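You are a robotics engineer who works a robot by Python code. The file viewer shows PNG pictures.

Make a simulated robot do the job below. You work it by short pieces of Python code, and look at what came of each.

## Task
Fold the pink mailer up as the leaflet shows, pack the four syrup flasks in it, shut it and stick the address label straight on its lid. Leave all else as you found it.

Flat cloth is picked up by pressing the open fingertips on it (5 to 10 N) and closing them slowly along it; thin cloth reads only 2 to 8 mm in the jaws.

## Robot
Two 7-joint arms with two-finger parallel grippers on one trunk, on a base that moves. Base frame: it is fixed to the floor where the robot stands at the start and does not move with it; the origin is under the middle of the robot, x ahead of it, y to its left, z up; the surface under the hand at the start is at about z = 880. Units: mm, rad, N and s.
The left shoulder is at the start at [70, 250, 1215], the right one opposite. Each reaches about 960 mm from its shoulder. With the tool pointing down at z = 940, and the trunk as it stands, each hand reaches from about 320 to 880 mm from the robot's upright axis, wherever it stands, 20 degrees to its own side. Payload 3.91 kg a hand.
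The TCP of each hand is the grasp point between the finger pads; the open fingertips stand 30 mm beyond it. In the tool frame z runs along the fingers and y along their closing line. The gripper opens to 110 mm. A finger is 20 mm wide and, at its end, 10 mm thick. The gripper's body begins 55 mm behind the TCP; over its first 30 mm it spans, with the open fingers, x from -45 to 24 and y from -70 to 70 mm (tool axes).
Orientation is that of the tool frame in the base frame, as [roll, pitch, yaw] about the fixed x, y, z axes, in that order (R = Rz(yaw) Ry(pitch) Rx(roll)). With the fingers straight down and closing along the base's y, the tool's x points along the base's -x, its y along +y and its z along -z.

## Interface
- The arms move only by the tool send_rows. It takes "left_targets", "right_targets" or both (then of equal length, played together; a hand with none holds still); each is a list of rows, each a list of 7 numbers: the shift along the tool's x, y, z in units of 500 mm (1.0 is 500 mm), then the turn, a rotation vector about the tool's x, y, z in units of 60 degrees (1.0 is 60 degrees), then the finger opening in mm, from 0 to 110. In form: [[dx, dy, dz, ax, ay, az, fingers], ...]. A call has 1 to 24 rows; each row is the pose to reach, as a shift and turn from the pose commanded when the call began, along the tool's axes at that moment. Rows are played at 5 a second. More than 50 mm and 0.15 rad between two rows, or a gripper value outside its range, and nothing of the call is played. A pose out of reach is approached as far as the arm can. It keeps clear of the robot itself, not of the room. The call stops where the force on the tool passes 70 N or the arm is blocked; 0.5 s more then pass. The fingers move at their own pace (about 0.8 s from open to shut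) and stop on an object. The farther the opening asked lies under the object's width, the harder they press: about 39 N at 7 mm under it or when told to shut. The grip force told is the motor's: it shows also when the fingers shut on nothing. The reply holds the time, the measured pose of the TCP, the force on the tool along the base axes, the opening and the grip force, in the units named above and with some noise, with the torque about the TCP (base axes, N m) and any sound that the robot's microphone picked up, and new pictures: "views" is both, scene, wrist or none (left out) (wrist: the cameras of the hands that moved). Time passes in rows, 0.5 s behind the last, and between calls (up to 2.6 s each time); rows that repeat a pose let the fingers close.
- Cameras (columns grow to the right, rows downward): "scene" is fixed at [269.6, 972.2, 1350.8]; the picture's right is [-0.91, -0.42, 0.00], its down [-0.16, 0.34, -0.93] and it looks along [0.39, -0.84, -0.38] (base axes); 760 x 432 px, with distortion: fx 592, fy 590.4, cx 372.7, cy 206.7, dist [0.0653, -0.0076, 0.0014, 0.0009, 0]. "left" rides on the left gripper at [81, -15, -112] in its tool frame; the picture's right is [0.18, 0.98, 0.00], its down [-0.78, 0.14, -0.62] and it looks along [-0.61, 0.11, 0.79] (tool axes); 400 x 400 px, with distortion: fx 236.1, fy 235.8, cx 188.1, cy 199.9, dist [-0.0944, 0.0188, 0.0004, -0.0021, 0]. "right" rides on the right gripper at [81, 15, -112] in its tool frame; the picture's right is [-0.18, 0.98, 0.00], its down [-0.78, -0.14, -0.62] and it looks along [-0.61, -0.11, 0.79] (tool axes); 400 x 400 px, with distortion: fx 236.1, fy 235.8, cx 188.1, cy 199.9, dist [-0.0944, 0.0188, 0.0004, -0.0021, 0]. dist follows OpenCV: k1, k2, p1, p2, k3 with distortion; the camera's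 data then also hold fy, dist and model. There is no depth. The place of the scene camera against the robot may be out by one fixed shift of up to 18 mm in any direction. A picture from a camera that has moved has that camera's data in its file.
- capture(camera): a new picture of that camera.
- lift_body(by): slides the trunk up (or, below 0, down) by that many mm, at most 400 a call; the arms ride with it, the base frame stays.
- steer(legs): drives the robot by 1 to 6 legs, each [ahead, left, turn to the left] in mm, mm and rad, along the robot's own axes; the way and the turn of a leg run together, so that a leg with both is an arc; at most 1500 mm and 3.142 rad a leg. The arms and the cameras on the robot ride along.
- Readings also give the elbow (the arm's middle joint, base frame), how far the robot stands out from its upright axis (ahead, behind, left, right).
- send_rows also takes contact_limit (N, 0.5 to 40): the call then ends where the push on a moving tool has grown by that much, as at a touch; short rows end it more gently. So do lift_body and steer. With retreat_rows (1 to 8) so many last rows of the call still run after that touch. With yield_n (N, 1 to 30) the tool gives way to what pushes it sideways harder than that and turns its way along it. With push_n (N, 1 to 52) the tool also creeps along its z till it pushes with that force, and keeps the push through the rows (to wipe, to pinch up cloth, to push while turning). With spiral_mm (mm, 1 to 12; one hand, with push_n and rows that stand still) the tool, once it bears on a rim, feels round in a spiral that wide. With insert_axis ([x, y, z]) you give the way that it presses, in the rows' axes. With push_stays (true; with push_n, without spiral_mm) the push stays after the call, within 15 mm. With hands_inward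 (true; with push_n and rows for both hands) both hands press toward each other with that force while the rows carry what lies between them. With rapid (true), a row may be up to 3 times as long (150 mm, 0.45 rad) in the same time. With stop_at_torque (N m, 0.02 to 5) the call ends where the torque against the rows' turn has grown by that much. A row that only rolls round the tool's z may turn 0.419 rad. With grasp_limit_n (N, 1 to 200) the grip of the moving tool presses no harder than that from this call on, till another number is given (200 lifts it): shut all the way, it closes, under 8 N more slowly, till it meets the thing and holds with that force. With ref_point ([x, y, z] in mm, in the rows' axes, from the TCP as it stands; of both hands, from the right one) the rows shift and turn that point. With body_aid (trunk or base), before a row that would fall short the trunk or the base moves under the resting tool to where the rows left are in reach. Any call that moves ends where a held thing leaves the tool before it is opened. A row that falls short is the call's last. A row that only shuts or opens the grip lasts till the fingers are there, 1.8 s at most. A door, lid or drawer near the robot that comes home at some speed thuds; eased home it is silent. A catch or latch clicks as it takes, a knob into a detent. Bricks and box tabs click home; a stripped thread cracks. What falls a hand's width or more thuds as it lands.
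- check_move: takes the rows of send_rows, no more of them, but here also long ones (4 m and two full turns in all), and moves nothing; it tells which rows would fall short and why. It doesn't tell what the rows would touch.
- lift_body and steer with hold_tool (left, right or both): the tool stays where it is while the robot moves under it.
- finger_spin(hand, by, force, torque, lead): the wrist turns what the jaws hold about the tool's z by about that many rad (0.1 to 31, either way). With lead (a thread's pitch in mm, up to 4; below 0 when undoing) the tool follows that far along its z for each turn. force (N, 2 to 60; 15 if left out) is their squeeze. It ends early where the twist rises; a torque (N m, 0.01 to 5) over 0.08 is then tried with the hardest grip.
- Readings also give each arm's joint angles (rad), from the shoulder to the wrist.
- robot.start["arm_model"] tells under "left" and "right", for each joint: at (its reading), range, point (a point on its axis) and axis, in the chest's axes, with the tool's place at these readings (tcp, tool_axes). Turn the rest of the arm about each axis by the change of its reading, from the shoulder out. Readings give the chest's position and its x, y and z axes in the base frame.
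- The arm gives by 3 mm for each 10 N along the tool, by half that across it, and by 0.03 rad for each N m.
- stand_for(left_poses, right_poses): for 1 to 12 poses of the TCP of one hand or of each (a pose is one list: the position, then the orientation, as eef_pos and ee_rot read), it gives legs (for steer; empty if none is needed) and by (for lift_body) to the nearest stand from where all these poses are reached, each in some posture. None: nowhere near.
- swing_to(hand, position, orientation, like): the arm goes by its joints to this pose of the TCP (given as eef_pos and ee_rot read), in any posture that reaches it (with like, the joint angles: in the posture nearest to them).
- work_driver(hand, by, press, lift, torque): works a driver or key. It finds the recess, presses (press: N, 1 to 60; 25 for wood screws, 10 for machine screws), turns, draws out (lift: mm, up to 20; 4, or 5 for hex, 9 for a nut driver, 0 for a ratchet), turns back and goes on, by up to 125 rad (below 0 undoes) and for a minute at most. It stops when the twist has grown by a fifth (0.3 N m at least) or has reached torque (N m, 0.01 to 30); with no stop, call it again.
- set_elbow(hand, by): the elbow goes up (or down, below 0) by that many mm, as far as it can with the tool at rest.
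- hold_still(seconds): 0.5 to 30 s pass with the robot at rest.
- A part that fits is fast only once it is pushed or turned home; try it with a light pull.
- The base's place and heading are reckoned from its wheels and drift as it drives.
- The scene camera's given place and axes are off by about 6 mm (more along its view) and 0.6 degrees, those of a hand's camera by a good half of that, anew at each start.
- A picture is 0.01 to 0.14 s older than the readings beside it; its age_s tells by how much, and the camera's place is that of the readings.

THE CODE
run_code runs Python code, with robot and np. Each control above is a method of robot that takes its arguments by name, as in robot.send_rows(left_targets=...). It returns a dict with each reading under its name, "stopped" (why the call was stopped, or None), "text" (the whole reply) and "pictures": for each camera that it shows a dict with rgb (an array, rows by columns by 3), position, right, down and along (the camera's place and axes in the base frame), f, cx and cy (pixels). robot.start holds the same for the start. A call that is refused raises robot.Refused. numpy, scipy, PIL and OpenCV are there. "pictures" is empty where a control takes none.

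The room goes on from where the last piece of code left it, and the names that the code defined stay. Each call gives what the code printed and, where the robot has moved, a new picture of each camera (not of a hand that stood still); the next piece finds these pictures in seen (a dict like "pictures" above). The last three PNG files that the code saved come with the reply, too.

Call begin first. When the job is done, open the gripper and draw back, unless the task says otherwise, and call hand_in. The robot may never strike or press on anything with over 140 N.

Request:
begin()

```text
The code runs in /workdir/runs/start0.
time_s: 0.0
left_eef_pos: [351.7, 397.8, 1187.6]
left_ee_rot: [3.141, -0.001, 3.141]
left_ft_force: [-0.9, 0.5, 0.0]
left_moment: [-0.02, -0.02, -0.02]
left_grip_width: 109.8
left_finger_force: 0.0
left_joint angles: [0.223, 1.892, 0.148, 2.29, -1.086, 1.635, -2.419]
left_elbow: [60.4, 631.9, 1345.3]
right_eef_pos: [450.3, -360.7, 1188.4]
right_ee_rot: [3.141, 0.0, -3.141]
right_ft_force: [-0.4, 0.8, 0.2]
right_moment: [0.0, 0.02, -0.02]
right_grip_width: 110.1
right_finger_force: 0.1
right_joint angles: [-0.278, 2.169, 0.45, 2.073, -1.012, 1.395, -2.47]
right_elbow: [150.4, -577.0, 1433.9]
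trunk travel left (down, up): [-650.0, 290.0]
robot x, y, heading: [-2.2, 1.0, 0.007]
stands out: [506.0, 290.0, 714.0, 663.0]
chest position: [2.6, -0.4, 1214.8]
chest axes: [[1.0, 0.0, -0.0021], [0.0, 1.0, -0.0002], [0.0021, 0.0002, 1.0]]
at 0 s; pictures: scene, right, left
```

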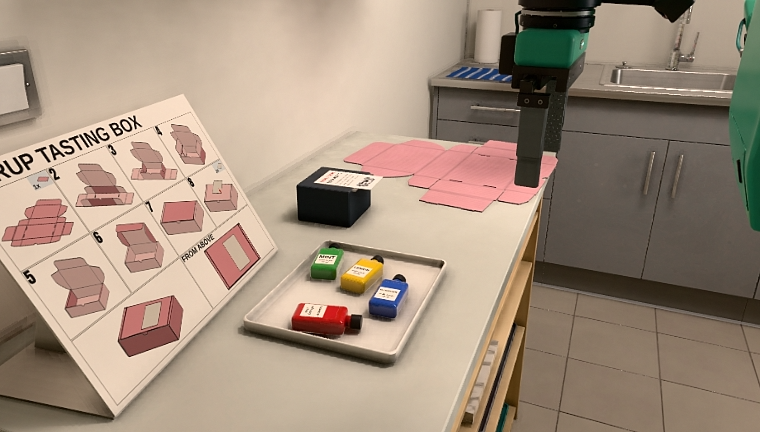

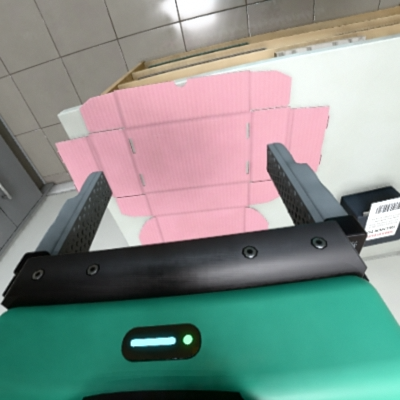

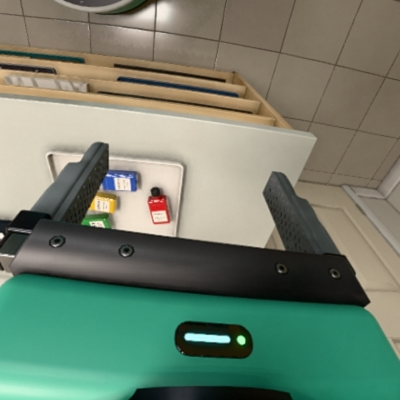

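```python
import json
from PIL import Image
print(robot.start.keys())
print(robot.start['text'])
print(robot.start['arm_model'])
for k,p in robot.start['pictures'].items():
    print(k,{a:b for a,b in p.items() if a!='rgb'})
im=Image.fromarray(robot.start['pictures']['scene']['rgb'])
im.crop((0,80,290,430)).resize((1160,1400),Image.LANCZOS).save('a.png')
im.crop((280,110,580,260)).resize((1500,750),Image.LANCZOS).save('b.png')
Image.fromarray(robot.start['pictures']['right']['rgb']).resize((1200,1200),Image.LANCZOS).save('c.png')
```

```text
dict_keys(['stopped', 'text', 'time_s', 'left_eef_pos', 'left_ee_rot', 'left_ft_force', 'left_moment', 'left_grip_width', 'left_finger_force', 'left_joint angles', 'left_elbow', 'right_eef_pos', 'right_ee_rot', 'right_ft_force', 'right_moment', 'right_grip_width', 'right_finger_force', 'right_joint angles', 'right_elbow', 'trunk travel left (down, up)', 'robot x, y, heading', 'stands out', 'chest position', 'chest axes', 'pictures', 'arm_model'])
time_s: 0.0
left_eef_pos: [351.7, 397.8, 1187.6]
left_ee_rot: [3.141, -0.001, 3.141]
left_ft_force: [-0.9, 0.5, 0.0]
left_moment: [-0.02, -0.02, -0.02]
left_grip_width: 109.8
left_finger_force: 0.0
left_joint angles: [0.223, 1.892, 0.148, 2.29, -1.086, 1.635, -2.419]
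left_elbow: [60.4, 631.9, 1345.3]
right_eef_pos: [450.3, -360.7, 1188.4]
right_ee_rot: [3.141, 0.0, -3.141]
right_ft_force: [-0.4, 0.8, 0.2]
right_moment: [0.0, 0.02, -0.02]
right_grip_width: 110.1
right_finger_force: 0.1
right_joint angles: [-0.278, 2.169, 0.45, 2.073, -1.012, 1.395, -2.47]
right_elbow: [150.4, -577.0, 1433.9]
trunk travel left (down, up): [-650.0, 290.0]
robot x, y, heading: [-2.2, 1.0, 0.007]
stands out: [506.0, 290.0, 714.0, 663.0]
chest position: [2.6, -0.4, 1214.8]
chest axes: [[1.0, 0.0, -0.0021], [0.0, 1.0, -0.0002], [0.0021, 0.0002, 1.0]]
{'left': {'at': [0.2227, 1.89229, 0.14905, 2.28917, -1.08542, 1.63485, -2.41938], 'range': [[-1.15192, 2.96706], [-0.40143, 2.56563], [-2.56563, 2.56563], [0.03491, 2.51327], [-2.86234, 2.86234], [-2.00713, 2.00713], [-3.00197, 3.00197]], 'point': [[67.4, 174.2, 0.5], [67.4, 249.8, 0.5], [59.0, 363.6, 37.5], [57.9, 628.3, 131.0], [157.7, 563.8, 148.2], [346.1, 397.8, 164.9], [346.2, 397.8, 109.9]], 'axis': [[0.0, -1.0, -0.0002], [0.9748, 0.0, 0.2229], [0.0704, -0.9487, -0.3083], [0.3539, 0.3127, -0.8815], [-0.7485, 0.6598, -0.0664], [0.6612, 0.7502, 0.0023], [-0.0033, -0.0001, 1.0]], 'slides': [False, False, False, False, False, False, False], 'tcp': [346.7, 397.9, -25.1], 'tool_axes': [[-1.0, 0.0001, -0.0033], [0.0001, 1.0, 0.0001], [0.0033, 0.0001, -1.0]]}, 'right': {'at': [-0.27751, 2.16892, 0.44977, 2.07415, -1.01264, 1.39434, -2.46929], 'range': [[-1.15192, 2.96706], [-0.40143, 2.56563], [-2.56563, 2.56563], [0.03491, 2.51327], [-2.86234, 2.86234], [-2.00713, 2.00713], [-3.00197, 3.00197]], 'point': [[67.4, -174.6, 0.4], [67.4, -250.2, 0.4], [85.8, -349.4, 65.4], [148.0, -575.9, 219.1], [251.2, -515.5, 209.1], [445.2, -361.2, 165.6], [445.3, -361.2, 110.6]], 'axis': [[0.0, -1.0, -0.0002], [-0.9623, -0.0001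, 0.272], [0.1531, -0.8265, 0.5417], [-0.216, 0.5069, 0.8345], [0.7708, 0.6131, -0.173], [-0.6227, 0.7824, -0.0018], [0.0032, 0.0003, -1.0]], 'slides': [False, False, False, False, False, False, False], 'tcp': [445.8, -361.2, -24.4], 'tool_axes': [[-1.0, 0.0, -0.0032], [0.0, 1.0, 0.0003], [0.0032, 0.0003, -1.0]]}}
scene {'position': array([ 269.6,  972.2, 1350.8]), 'right': array([-0.9079, -0.4191,  0.    ]), 'down': array([-0.159 ,  0.3445, -0.9252]), 'along': array([ 0.3878, -0.8401, -0.3794]), 'f': 592.0, 'cx': 372.7, 'cy': 206.7, 'fy': 590.4, 'dist': array([ 0.0653, -0.0076,  0.0014,  0.0009,  0.    ]), 'model': 'radial', 'age_s': 0.036}
right {'position': array([ 370.1, -347.1, 1300.4]), 'right': array([ 1.782e-01,  9.840e-01, -6.000e-04]), 'down': array([ 0.7764, -0.1403,  0.6143]), 'along': array([ 0.6044, -0.11  , -0.789 ]), 'f': 236.1, 'cx': 188.1, 'cy': 199.9, 'fy': 235.8, 'dist': array([-0.0944,  0.0188,  0.0004, -0.0021,  0.    ]), 'model': 'radial', 'age_s': 0.034}
left {'position': array([ 272.1,  384. , 1301.7]), 'right': array([-1.800e-01,  9.837e-01,  3.000e-04]), 'down': array([0.7761, 0.1418, 0.6144]), 'along': array([ 0.6043,  0.1109, -0.7889]), 'f': 236.1, 'cx': 188.1, 'cy': 199.9, 'fy': 235.8, 'dist': array([-0.0944,  0.0188,  0.0004, -0.0021,  0.    ]), 'model': 'radial', 'age_s': 0.029}
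at 0 s; pictures: a.png, b.png, c.png
```

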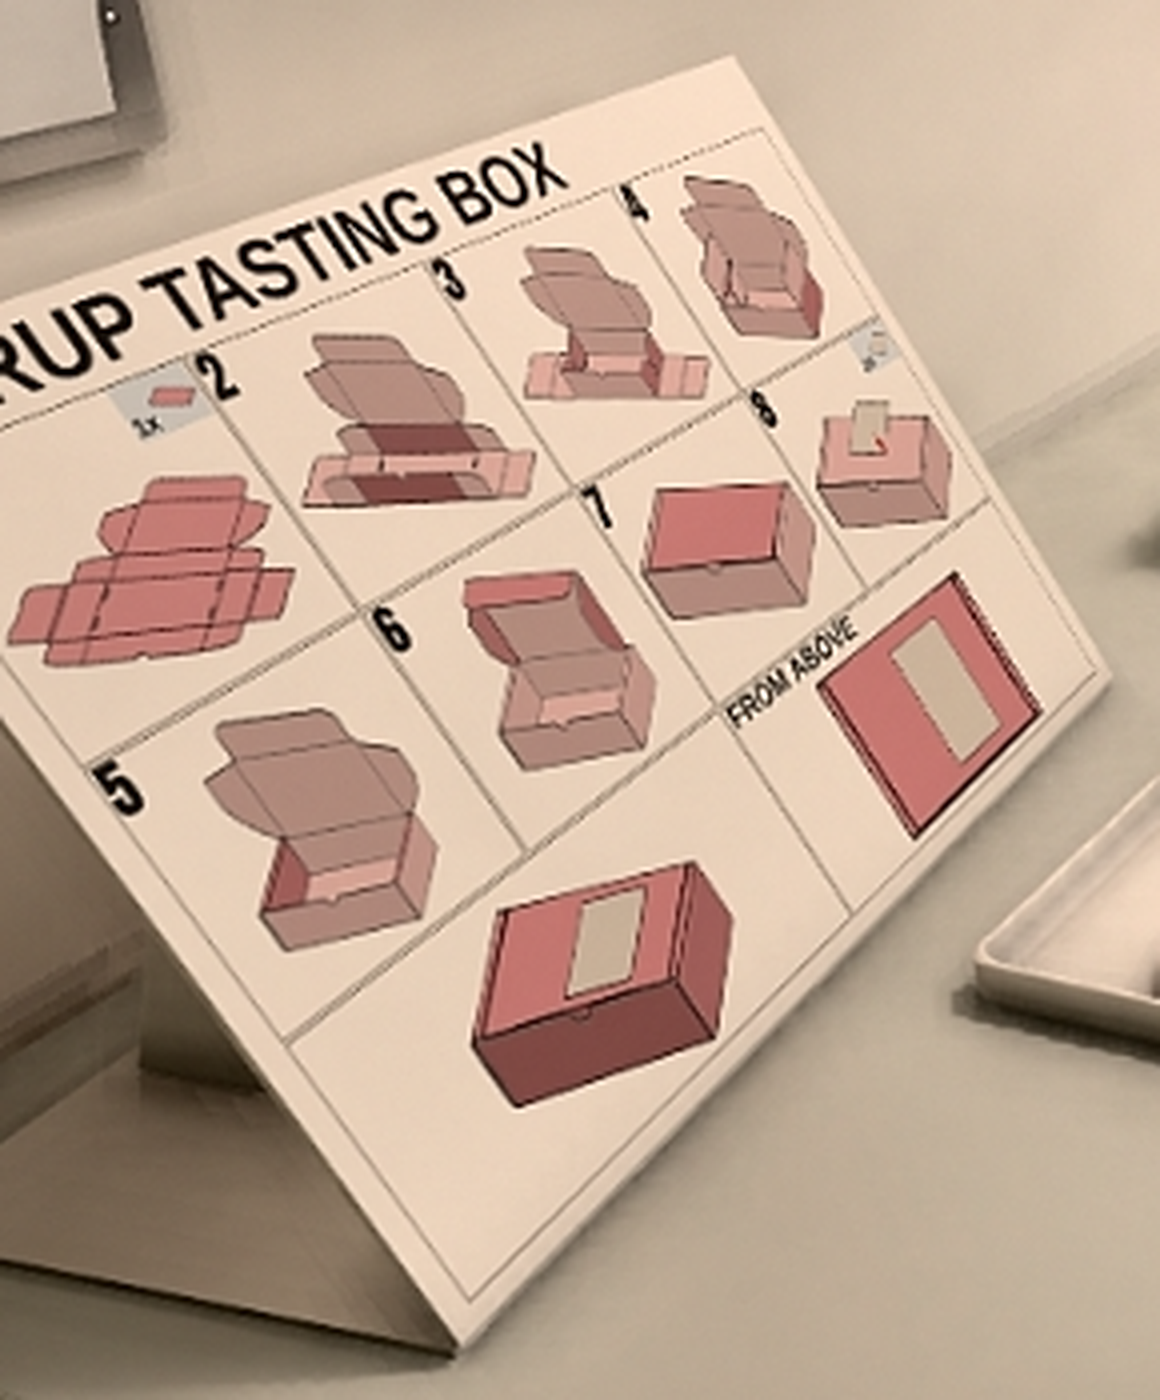

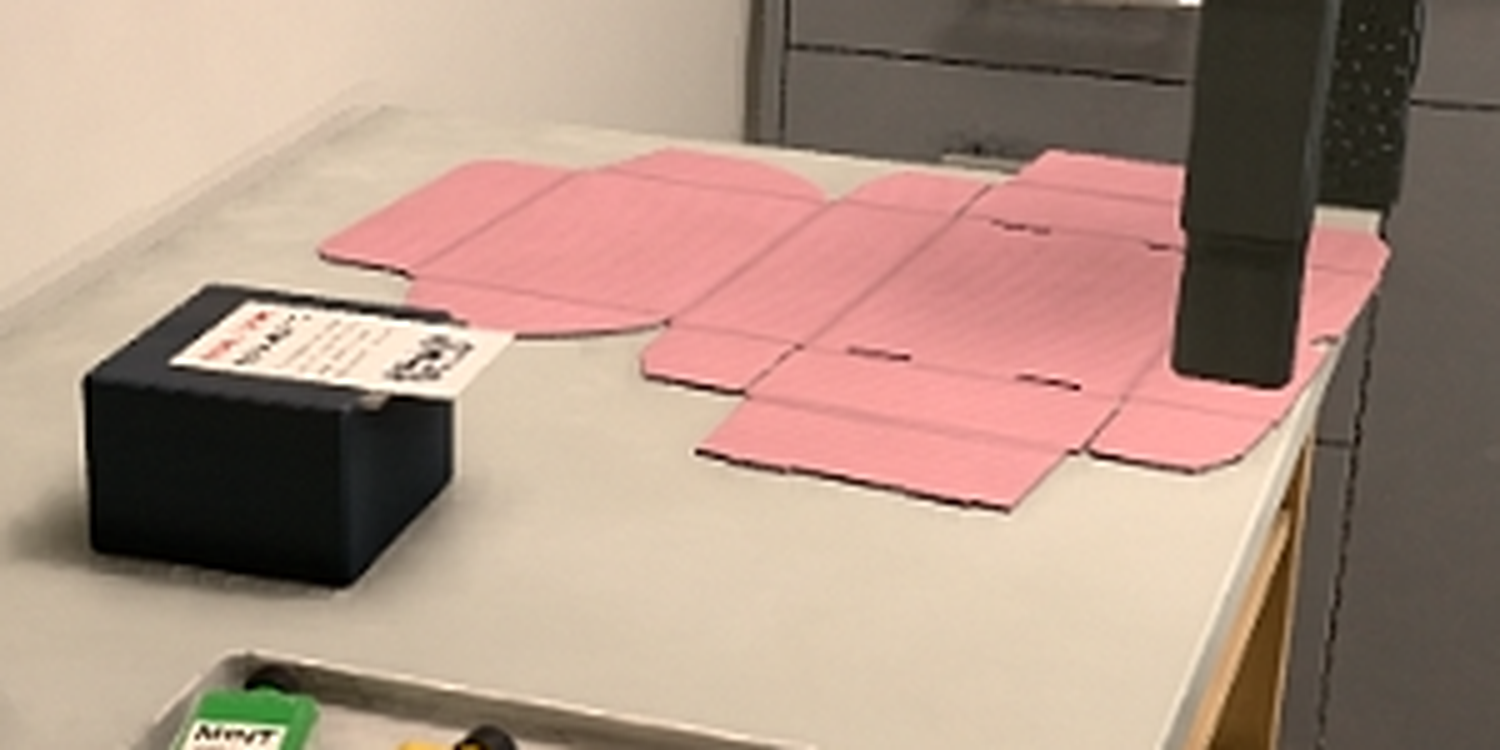

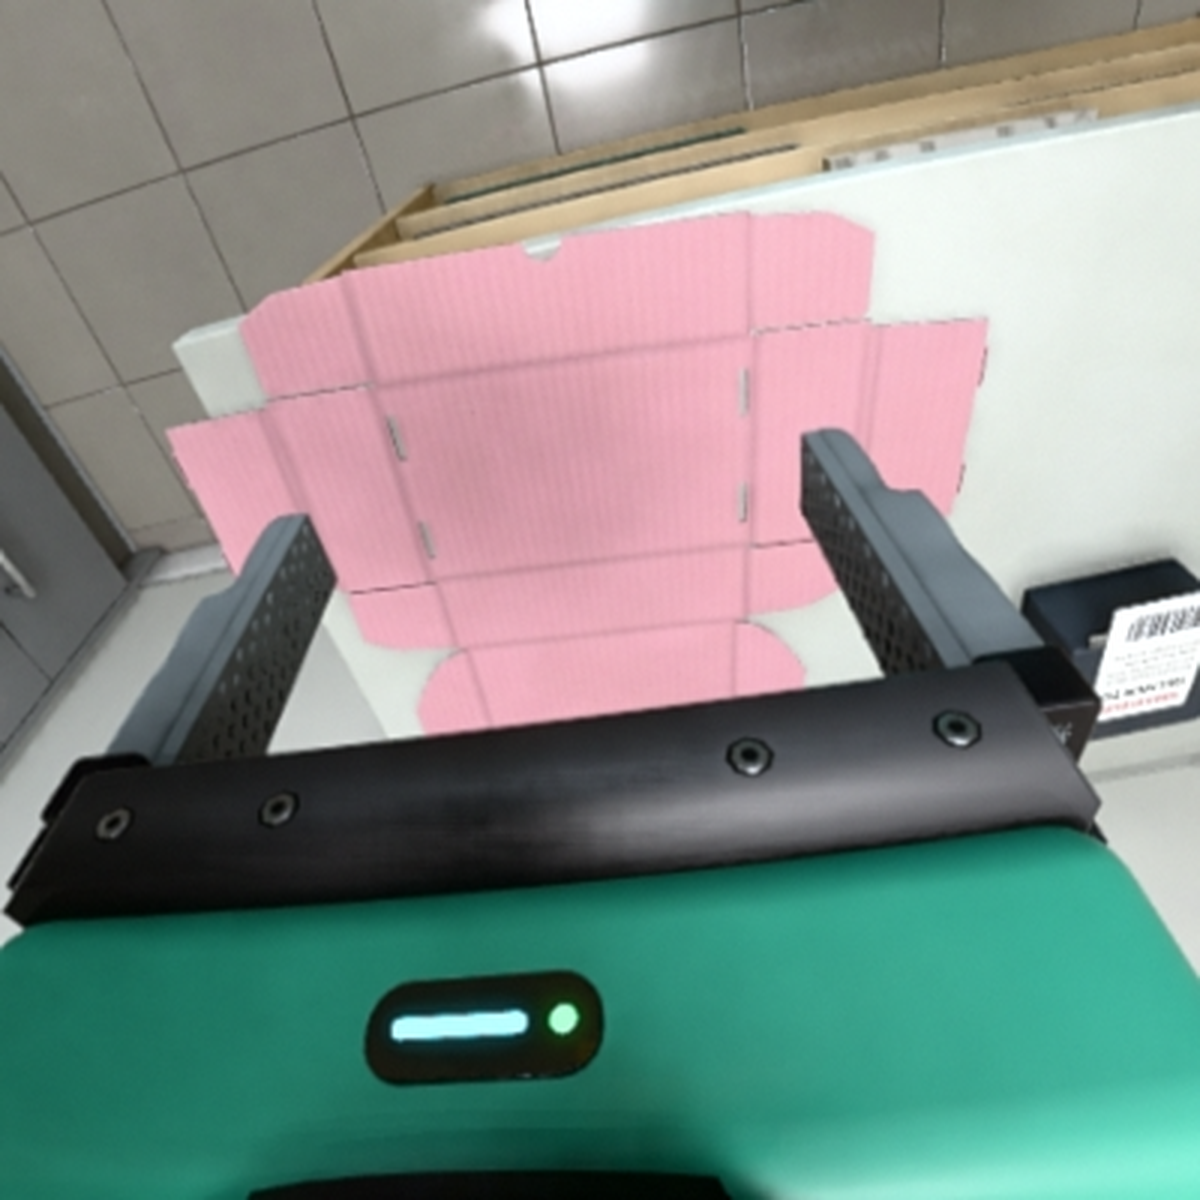

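```python
lib = r'''
import numpy as np, cv2
from PIL import Image, ImageDraw
from scipy.spatial.transform import Rotation as Rot, Slerp
np.set_printoptions(precision=2,suppress=True,linewidth=160)
def KD(p):
    return np.array([[p['f'],0,p['cx']],[0,p.get('fy',p['f']),p['cy']],[0,0,1.]]), np.array(p.get('dist',np.zeros(5)),float)
def camR(p):
    return np.array([p['right'],p['down'],p['along']],float)
def proj(p,X):
    X=np.atleast_2d(np.array(X,float)); K,D=KD(p)
    c=(X-p['position'])@camR(p).T
    x=c[:,0]/c[:,2]; y=c[:,1]/c[:,2]; r2=x*x+y*y
    k=1+D[0]*r2+D[1]*r2*r2+D[4]*r2**3
    xd=x*k+2*D[2]*x*y+D[3]*(r2+2*x*x); yd=y*k+D[2]*(r2+2*y*y)+2*D[3]*x*y
    uv=np.stack([K[0,0]*xd+K[0,2],K[1,1]*yd+K[1,2]],1)
    uv[(c[:,2]<=1)|(r2>3)]=-1e4
    return uv
def ray(p,uv):
    K,D=KD(p)
    n=cv2.undistortPointsIter(np.array(uv,float).reshape(-1,1,2),K,D,None,None,(3,50,1e-9)).reshape(-1,2)
    d=np.c_[n,np.ones(len(n))]@camR(p)
    return d/np.linalg.norm(d,axis=1,keepdims=True)
def onplane(p,uv,P0,N):
    d=ray(p,uv); N=np.array(N,float); t=((np.array(P0,float)-p['position'])@N)/(d@N)
    return p['position']+d*t[:,None]
def onz(p,uv,z): return onplane(p,uv,[0,0,z],[0,0,1])
def tri(obs):
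    A=np.zeros((3,3));b=np.zeros(3)
    for p,uv in obs:
        d=ray(p,uv)[0];M=np.eye(3)-np.outer(d,d);A+=M;b+=M@p['position']
    X=np.linalg.solve(A,b)
    return X,[float(np.linalg.norm(proj(p,X)[0]-np.array(uv))) for p,uv in obs]
def ortho(p,z,x0,x1,y0,y1,s=2.,grid=50,fn=None):
    # picture up=+x, left=+y
    xs=np.arange(x1,x0,-1/s); ys=np.arange(y1,y0,-1/s)
    Xg,Yg=np.meshgrid(xs,ys,indexing='ij')
    uv=proj(p,np.c_[Xg.ravel(),Yg.ravel(),np.full(Xg.size,z)]).astype(np.float32)
    im=cv2.remap(p['rgb'],uv[:,0].reshape(Xg.shape),uv[:,1].reshape(Xg.shape),cv2.INTER_CUBIC)
    I=Image.fromarray(im); d=ImageDraw.Draw(I,'RGBA')
    if grid:
        for x in np.arange(np.ceil(x0/grid)*grid,x1,grid):
            r=(x1-x)*s; d.line([(0,r),(I.width,r)],fill=(0,0,255,70)); d.text((2,r),'%d'%x,fill=(0,0,200,255))
        for y in np.arange(np.ceil(y0/grid)*grid,y1,grid):
            c=(y1-y)*s; d.line([(c,0),(c,I.height)],fill=(0,0,255,70)); d.text((c+2,2),'%d'%y,fill=(0,0,200,255))
    if fn: I.save(fn)
    return I
def big(p,fn,s=3,crop=None,rot=False):
    I=Image.fromarray(p['rgb'])
    if crop: I=I.crop(crop)
    I=I.resize((int(I.width*s),int(I.height*s)),Image.BICUBIC)
    if rot: I=I.rotate(180)
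    if fn: I.save(fn)
    return I
'''
open('lib.py','w').write(lib); exec(lib)
S=robot.start['pictures']
ortho(S['scene'],880,300,1100,-750,700,s=1,fn='a.png')
ortho(S['right'],880,300,1000,-700,0,s=1.6,fn='b.png')
ortho(S['left'],880,300,1000,0,900,s=1.4,fn='c.png')
```

```text
at 0 s; pictures: a.png, b.png, c.png
```

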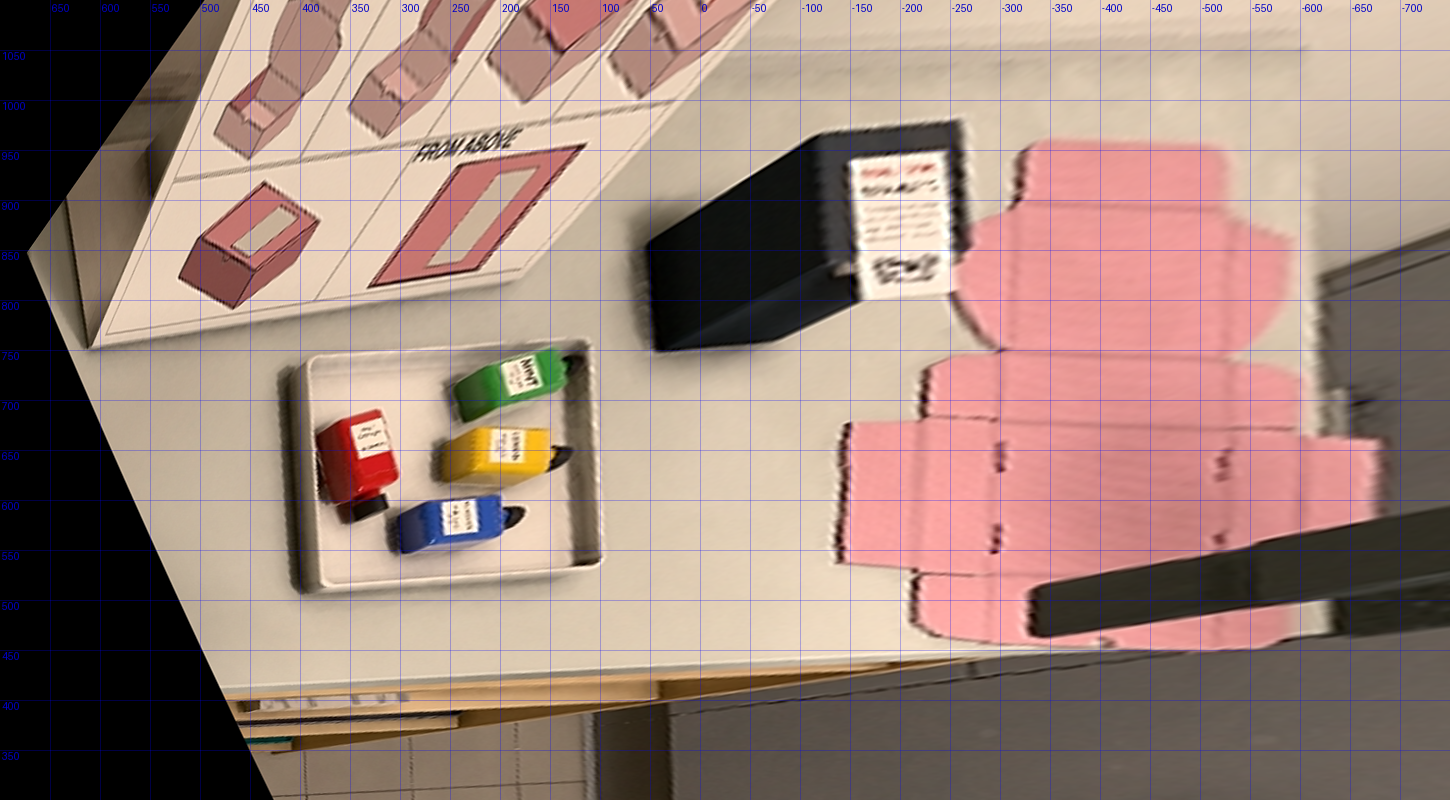

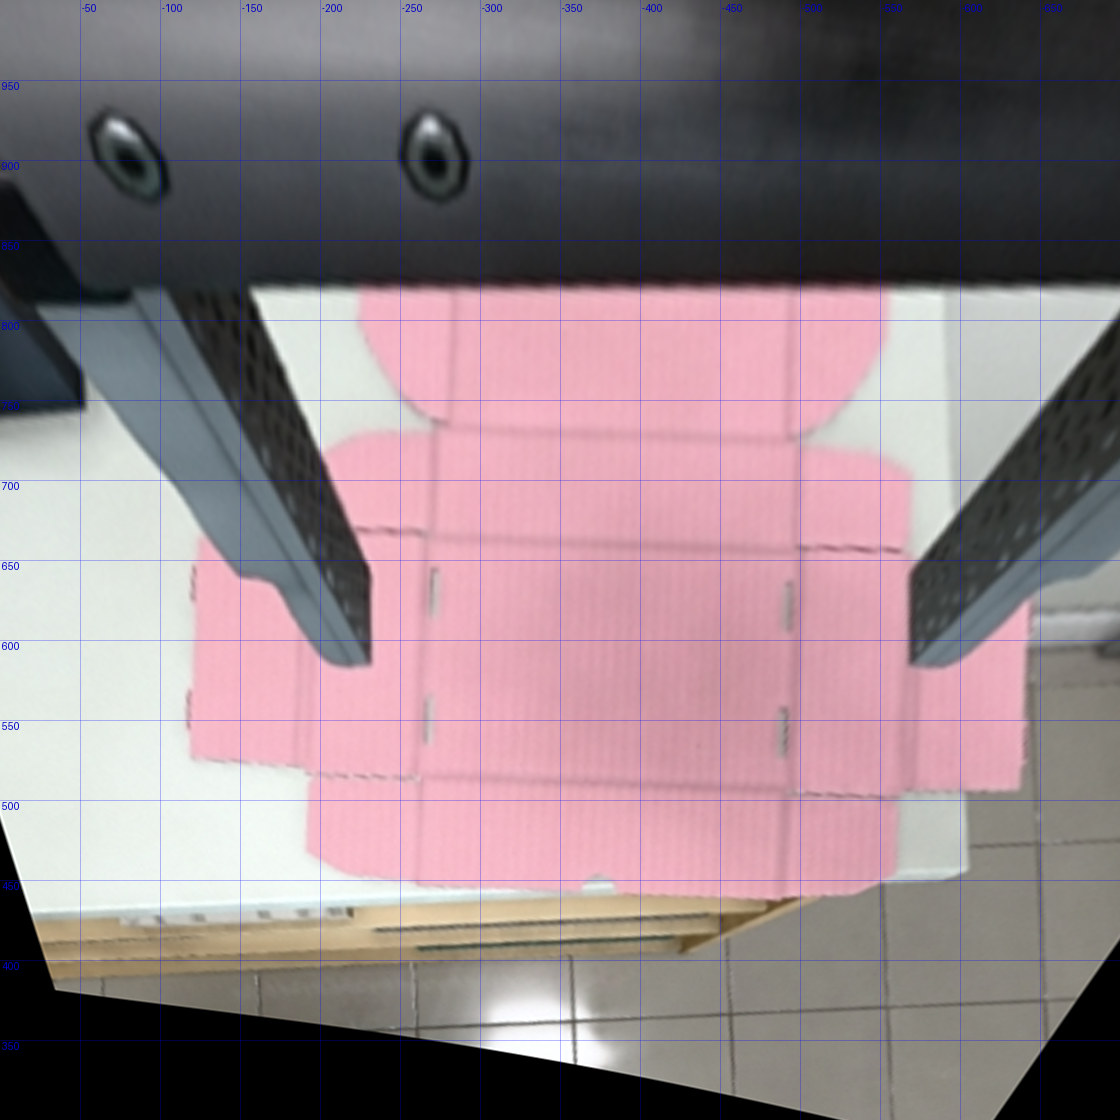

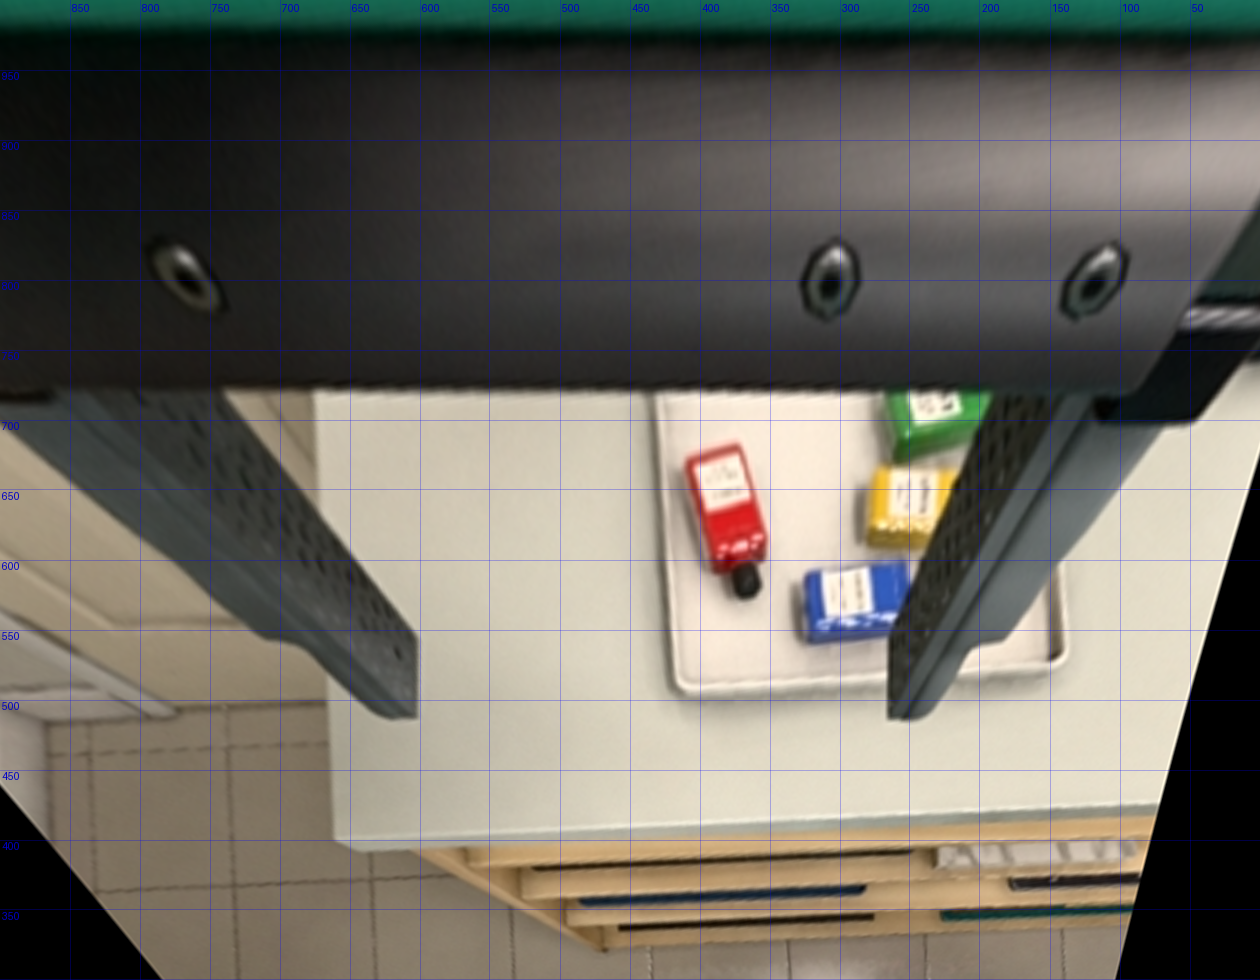

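```python
lib2 = r'''
def RP(rpy): return Rot.from_euler('xyz',rpy).as_matrix()
def Rx(a): return Rot.from_euler('x',a,degrees=True).as_matrix()
def Ry(a): return Rot.from_euler('y',a,degrees=True).as_matrix()
def Rz(a): return Rot.from_euler('z',a,degrees=True).as_matrix()
R0=np.diag([-1.,1,-1])
def A(*a): return np.array(a,float)
def unit(v): v=np.array(v,float); return v/np.linalg.norm(v)
def Rzy(z,y):
    z=unit(z); y=np.array(y,float); y=unit(y-z*(y@z)); return np.c_[np.cross(y,z),y,z]
def Rzx(z,x):
    z=unit(z); x=np.array(x,float); x=unit(x-z*(x@z)); return np.c_[x,np.cross(z,x),z]
def rpy(R): return Rot.from_matrix(R).as_euler('xyz').tolist()
def meas(h,r=None):
    r=r or ST['last']; return np.array(r[h+'_eef_pos'],float),RP(r[h+'_ee_rot'])
def sync(h):
    p,R=meas(h); CMD[h]=[p,R,CMD[h][2]]
def upd(r):
    ST['last']={**ST['last'],**{k:v for k,v in r.items()}}
    return r
def show(r=None,hs=('left','right')):
    r=r or ST['last']
    for h in hs:
        if h+'_eef_pos' not in r: continue
        p,R=meas(h,r); e=np.degrees(Rot.from_matrix(R@CMD[h][1].T).magnitude())
        print(' ',h[0].upper(),p,'err',p-CMD[h][0],'%.1fdeg'%e,'F',r.get(h+'_ft_force'),'g',r.get(h+'_grip_width'),r.get(h+'_finger_force'))
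    if r.get('stopped'): print('  STOP',r['stopped'])
    ex=[l for l in r['text'].split('\n') if not l.startswith(('time_s','left_','right_','trunk travel','robot x','stands out','chest '))]
    if ex: print('  ',' | '.join(ex))
def interp(start,wps,step,astep):
    out=[];p0,R0_,g0=start
    for w in wps:
        p1=p0 if w[0] is None else np.array(w[0],float); R1=R0_ if len(w)<2 or w[1] is None else w[1]; g1=g0 if len(w)<3 or w[2] is None else w[2]
        rv=Rot.from_matrix(R0_.T@R1).as_rotvec()
        n=max(1,int(np.ceil(np.linalg.norm(p1-p0)/step-1e-6)),int(np.ceil(np.linalg.norm(rv)/astep-1e-6)))
        if len(w)>3: n=max(n,w[3])
        for i in range(1,n+1):
            t=i/n; out.append((p0+(p1-p0)*t,R0_@Rot.from_rotvec(rv*t).as_matrix(),g0+(g1-g0)*t if len(w)>3 else g1))
        p0,R0_,g0=p1,R1,g1
    return out
def torows(h,poses):
    p0,R0_,_=CMD[h]
    return [list(map(float,np.r_[R0_.T@(p-p0)/500,Rot.from_matrix(R0_.T@R).as_rotvec()/(np.pi/3),min(110,max(0,g))])) for p,R,g in poses]
def play(P,views='none',quiet=False,**kw):
    n=max(len(v) for v in P.values())
    P={h:v+[v[-1]]*(n-len(v)) for h,v in P.items()}
    for i in range(0,n,24):
        a={h+'_targets':torows(h,v[i:i+24]) for h,v in P.items()}
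        r=upd(robot.send_rows(**a,views=views if i+24>=n else 'none',**kw))
        for h,v in P.items(): CMD[h]=list(v[i:i+24][-1])
        bad=r['stopped'] or any(np.linalg.norm(meas(h)[0]-CMD[h][0])>12 for h in P)
        if bad or not quiet and i+24>=n: show(r,list(P))
        if bad or any(k in kw for k in('push_n','yield_n')):
            for h in P: sync(h)
        if bad:
            r['bad']=True; return r
    r['bad']=False
    return r
def go(left=None,right=None,step=30,astep=0.12,**kw):
    P={h:interp(CMD[h],w,step,astep) for h,w in(('left',left),('right',right)) if w}
    return play(P,**kw)
def mv(h,p=None,R=None,g=None,**kw): return go(**{h:[(p,R,g)]},**kw)
def rel(h,d,**kw): return mv(h,CMD[h][0]+np.array(d,float),**kw)
def grip(h,g,n=3,**kw): return go(**{h:[(None,None,g)]*n},**kw)
def chk(left=None,right=None):
    a={h+'_targets':torows(h,[(np.array(w[0],float),w[1],CMD[h][2]) for w in ws]) for h,ws in(('left',left),('right',right)) if ws}
    r=robot.check_move(**a); print(r['text']); return r
def cap(c):
    r=robot.capture(camera=c); return r['pictures'][c]
def swing(h,p,R,like=None):
    kw={} if like is None else {'like':list(map(float,like))}
    r=upd(robot.swing_to(hand=h,position=list(map(float,p)),orientation=rpy(R),**kw))
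    CMD[h]=[np.array(p,float),R,CMD[h][2]]; show(r,[h])
    if r['stopped'] or np.linalg.norm(meas(h)[0]-CMD[h][0])>4: sync(h)
    return r
def joints():
    for h in('left','right'): print(h,ST['last'][h+'_joint angles'],'elbow',ST['last'][h+'_elbow'])
    print('chest',ST['last']['chest position'],ST['last']['robot x, y, heading'])
'''
open('lib2.py','w').write(lib2); exec(lib2)
ST={'last':robot.start}
CMD={h:[*meas(h),110.] for h in('left','right')}
Rl=Rz(-8)@Ry(-40)@R0
print(Rl)
chk(left=[((570,380,1150),Rl)])
r=mv('left',(570,380,1150),Rl)
joints()
p=cap('left'); big(p,'a.png',4,rot=True,crop=(0,0,400,280))
```

```text
[[-0.76  0.14  0.64]
 [ 0.11  0.99 -0.09]
 [-0.64  0.   -0.77]]
every row is in reach
  L [ 570.4  381.2 1149. ] err [ 0.4  1.2 -1. ] 0.2deg F [0.0, -0.5, 1.0] g 109.8 0.0
   left joints allow a turn about the tool's z of: [0.698, -5.411]
left [-0.365, 2.011, 0.375, 2.121, -1.709, 0.773, -2.363] elbow [149.5, 608.3, 1374.1]
right [-0.276, 2.169, 0.45, 2.073, -1.012, 1.396, -2.47] elbow [150.4, -577.0, 1433.9]
chest [3.1, -0.4, 1214.8] [-2.2, 1.0, 0.007]
at 3 s; pictures: scene, left, a.png
```

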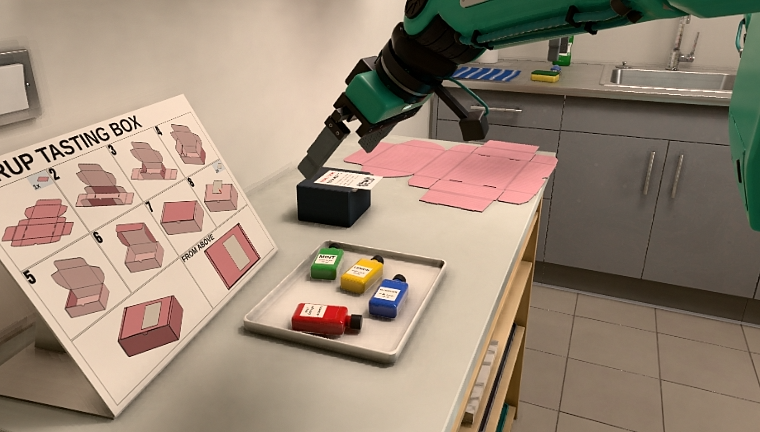

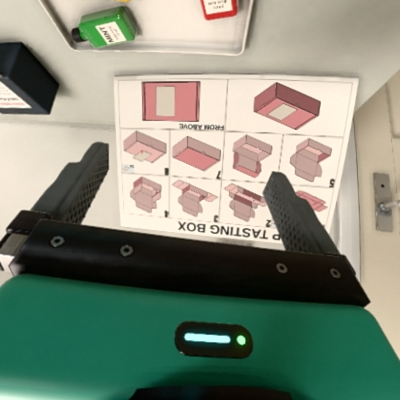

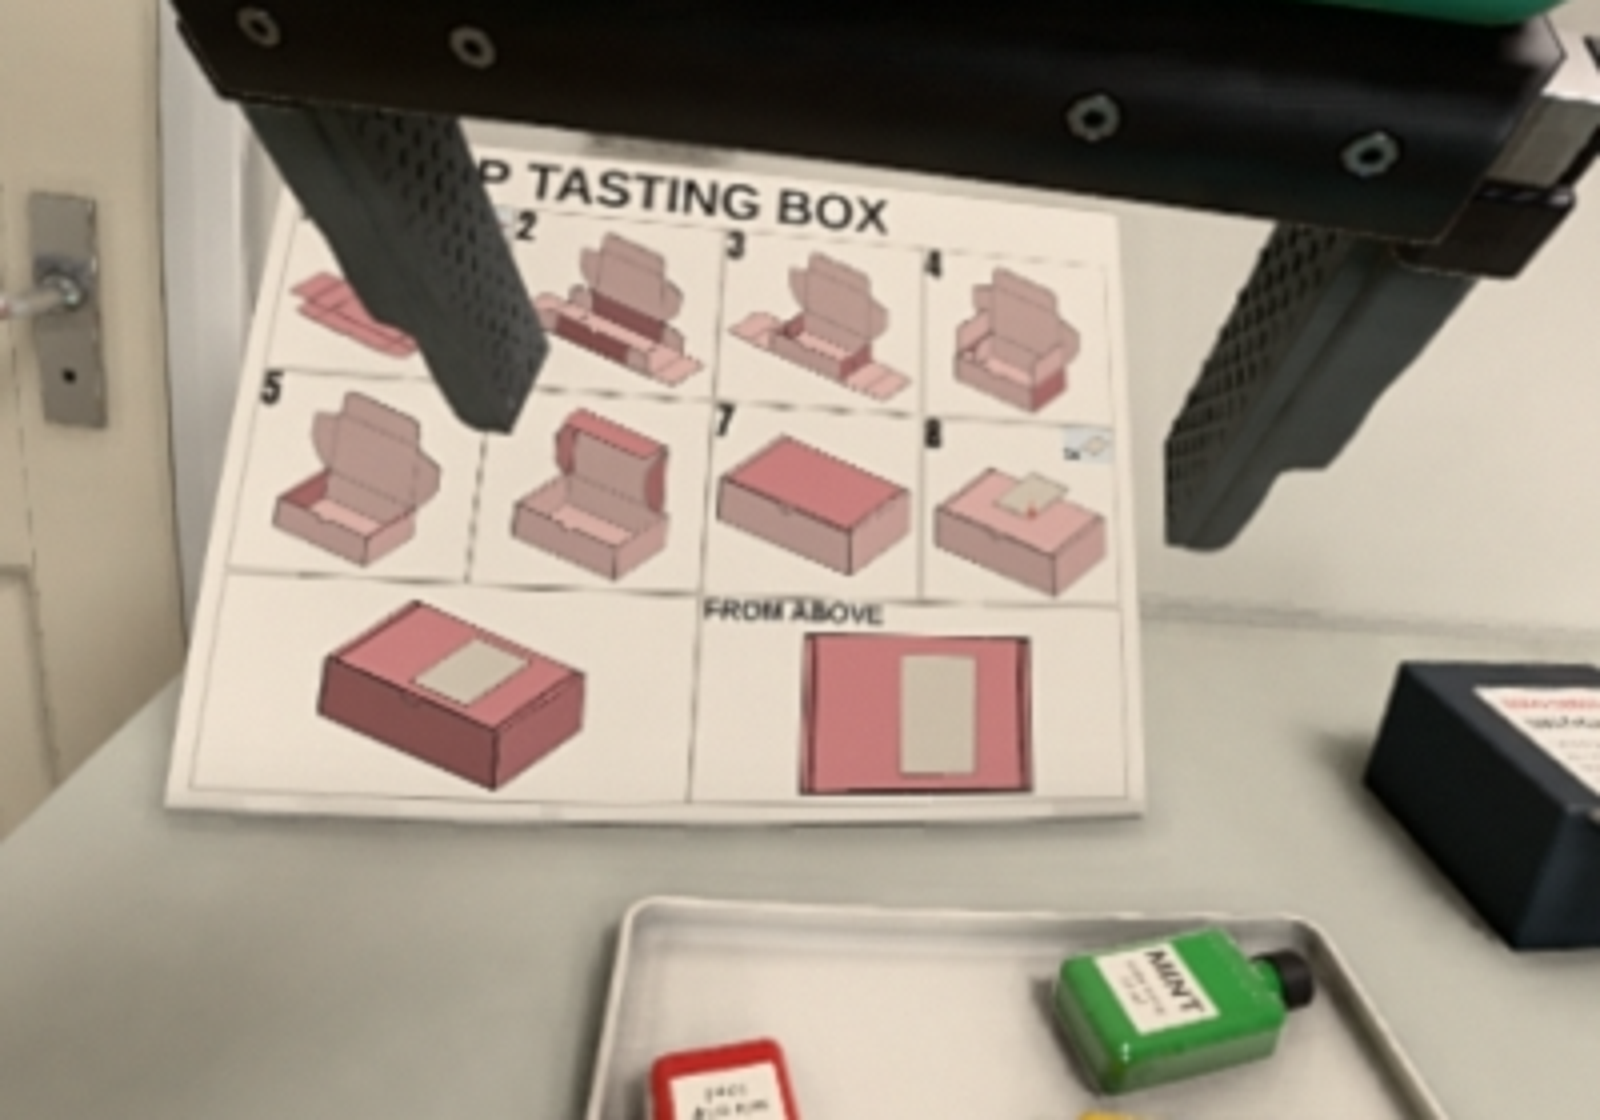

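```python
sc=seen['scene']; pl=p
def fb(u,v,s=4,crop=(0,0,400,280),rot=True):
    W=(crop[2]-crop[0])*s;H=(crop[3]-crop[1])*s
    if rot: u=W-u; v=H-v
    return (crop[0]+u/s-0.5,crop[1]+v/s-0.5)
TR,e=tri([(sc,(183.3,93.5)),(pl,fb(1117,214))]);print(TR,e)
BR,e=tri([(sc,(277.5,249.5)),(pl,fb(1144,815))]);print(BR,e)
BL,e=tri([(sc,(115,416)),(pl,fb(166,806))]);print(BL,e)
print(np.linalg.norm(TR-BR),np.linalg.norm(BL-BR))
```

```text
[ 950.89  228.12 1151.25] [2.3289960465998223, 1.7274104550425373]
[797.77 211.57 893.31] [2.6143520806960225, 2.643586294703485]
[734.68 621.11 894.08] [2.904612982949948, 2.253061119029031]
300.41460196208516 414.37564480282344
at 3 s; pictures: none, as the robot has not moved
```

```python
U=unit(BR-BL); V=unit(TR-BR); V=unit(V-U*(U@V)); N=np.cross(U,V); print(U,V,N)
def rect(p,O,U,V,u0,u1,v0,v1,s=3,fn=None,grid=0):
    us=np.arange(u0,u1,1/s); vs=np.arange(v1,v0,-1/s)
    Vg,Ug=np.meshgrid(vs,us,indexing='ij')
    uv=proj(p,O+Ug.reshape(-1,1)*U+Vg.reshape(-1,1)*V).astype(np.float32)
    I=Image.fromarray(cv2.remap(p['rgb'],uv[:,0].reshape(Ug.shape),uv[:,1].reshape(Ug.shape),cv2.INTER_CUBIC))
    if grid:
        d=ImageDraw.Draw(I,'RGBA')
        for v in np.arange(np.ceil(v0/grid)*grid,v1,grid):
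            r=(v1-v)*s; d.line([(0,r),(I.width,r)],fill=(0,0,255,60)); d.text((2,r),'%d'%v,fill=(0,0,200,255))
        for u in np.arange(np.ceil(u0/grid)*grid,u1,grid):
            c=(u-u0)*s; d.line([(c,0),(c,I.height)],fill=(0,0,255,60)); d.text((c+2,2),'%d'%u,fill=(0,0,200,255))
    if fn: I.save(fn)
    return I
def campose(h,R,C):
    return np.array(C,float)-R@A(81,-15 if h=='left' else 15,-112)
LP=[]
Rl=Rz(9)@Ry(-35)@R0
for i,(u,v) in enumerate([(105,185),(300,185),(310,65)]):
    T=BL+U*u+V*v
    d=unit(Rl@A(-0.36,0.1,0.93))
    C=T-d*235
    P=campose('left',Rl,C)
    tip=P+Rl[:,2]*30
    print(P,(tip-BL)@N)
    mv('left',P,Rl)
    p=cap('left'); LP.append(p)
    rect(p,BL,U,V,u-125,u+125,v-90,v+90,5,'abc'[i]+'.png')
```

```text
[ 0.15 -0.99 -0.  ] [0.51 0.08 0.86] [-0.85 -0.13  0.51]
[ 782.85  513.18 1137.69] 70.75790761470122
  L [ 780.9  514.8 1137.5] err [-1.95  1.62 -0.19] 0.3deg F [0.1, 0.7, 0.2] g 109.8 0.0
   left joints allow a turn about the tool's z of: [0.175, -5.934]
[ 812.54  320.45 1137.33] 70.75790761470128
  L [ 813.5  320.3 1138.8] err [ 0.96 -0.15  1.47] 0.1deg F [0.7, 0.5, -0.8] g 109.8 0.1
   left joints allow a turn about the tool's z of: [0.698, -5.236]
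[ 753.28  301.4  1034.25] 70.75790761470111
  L [ 752.2  300.  1035.1] err [-1.08 -1.4   0.85] 0.2deg F [-0.1, -0.1, 0.1] g 109.8 0.1
   left joints allow a turn about the tool's z of: [1.047, -4.887]
at 9 s; pictures: scene, left, a.png, b.png, c.png
```

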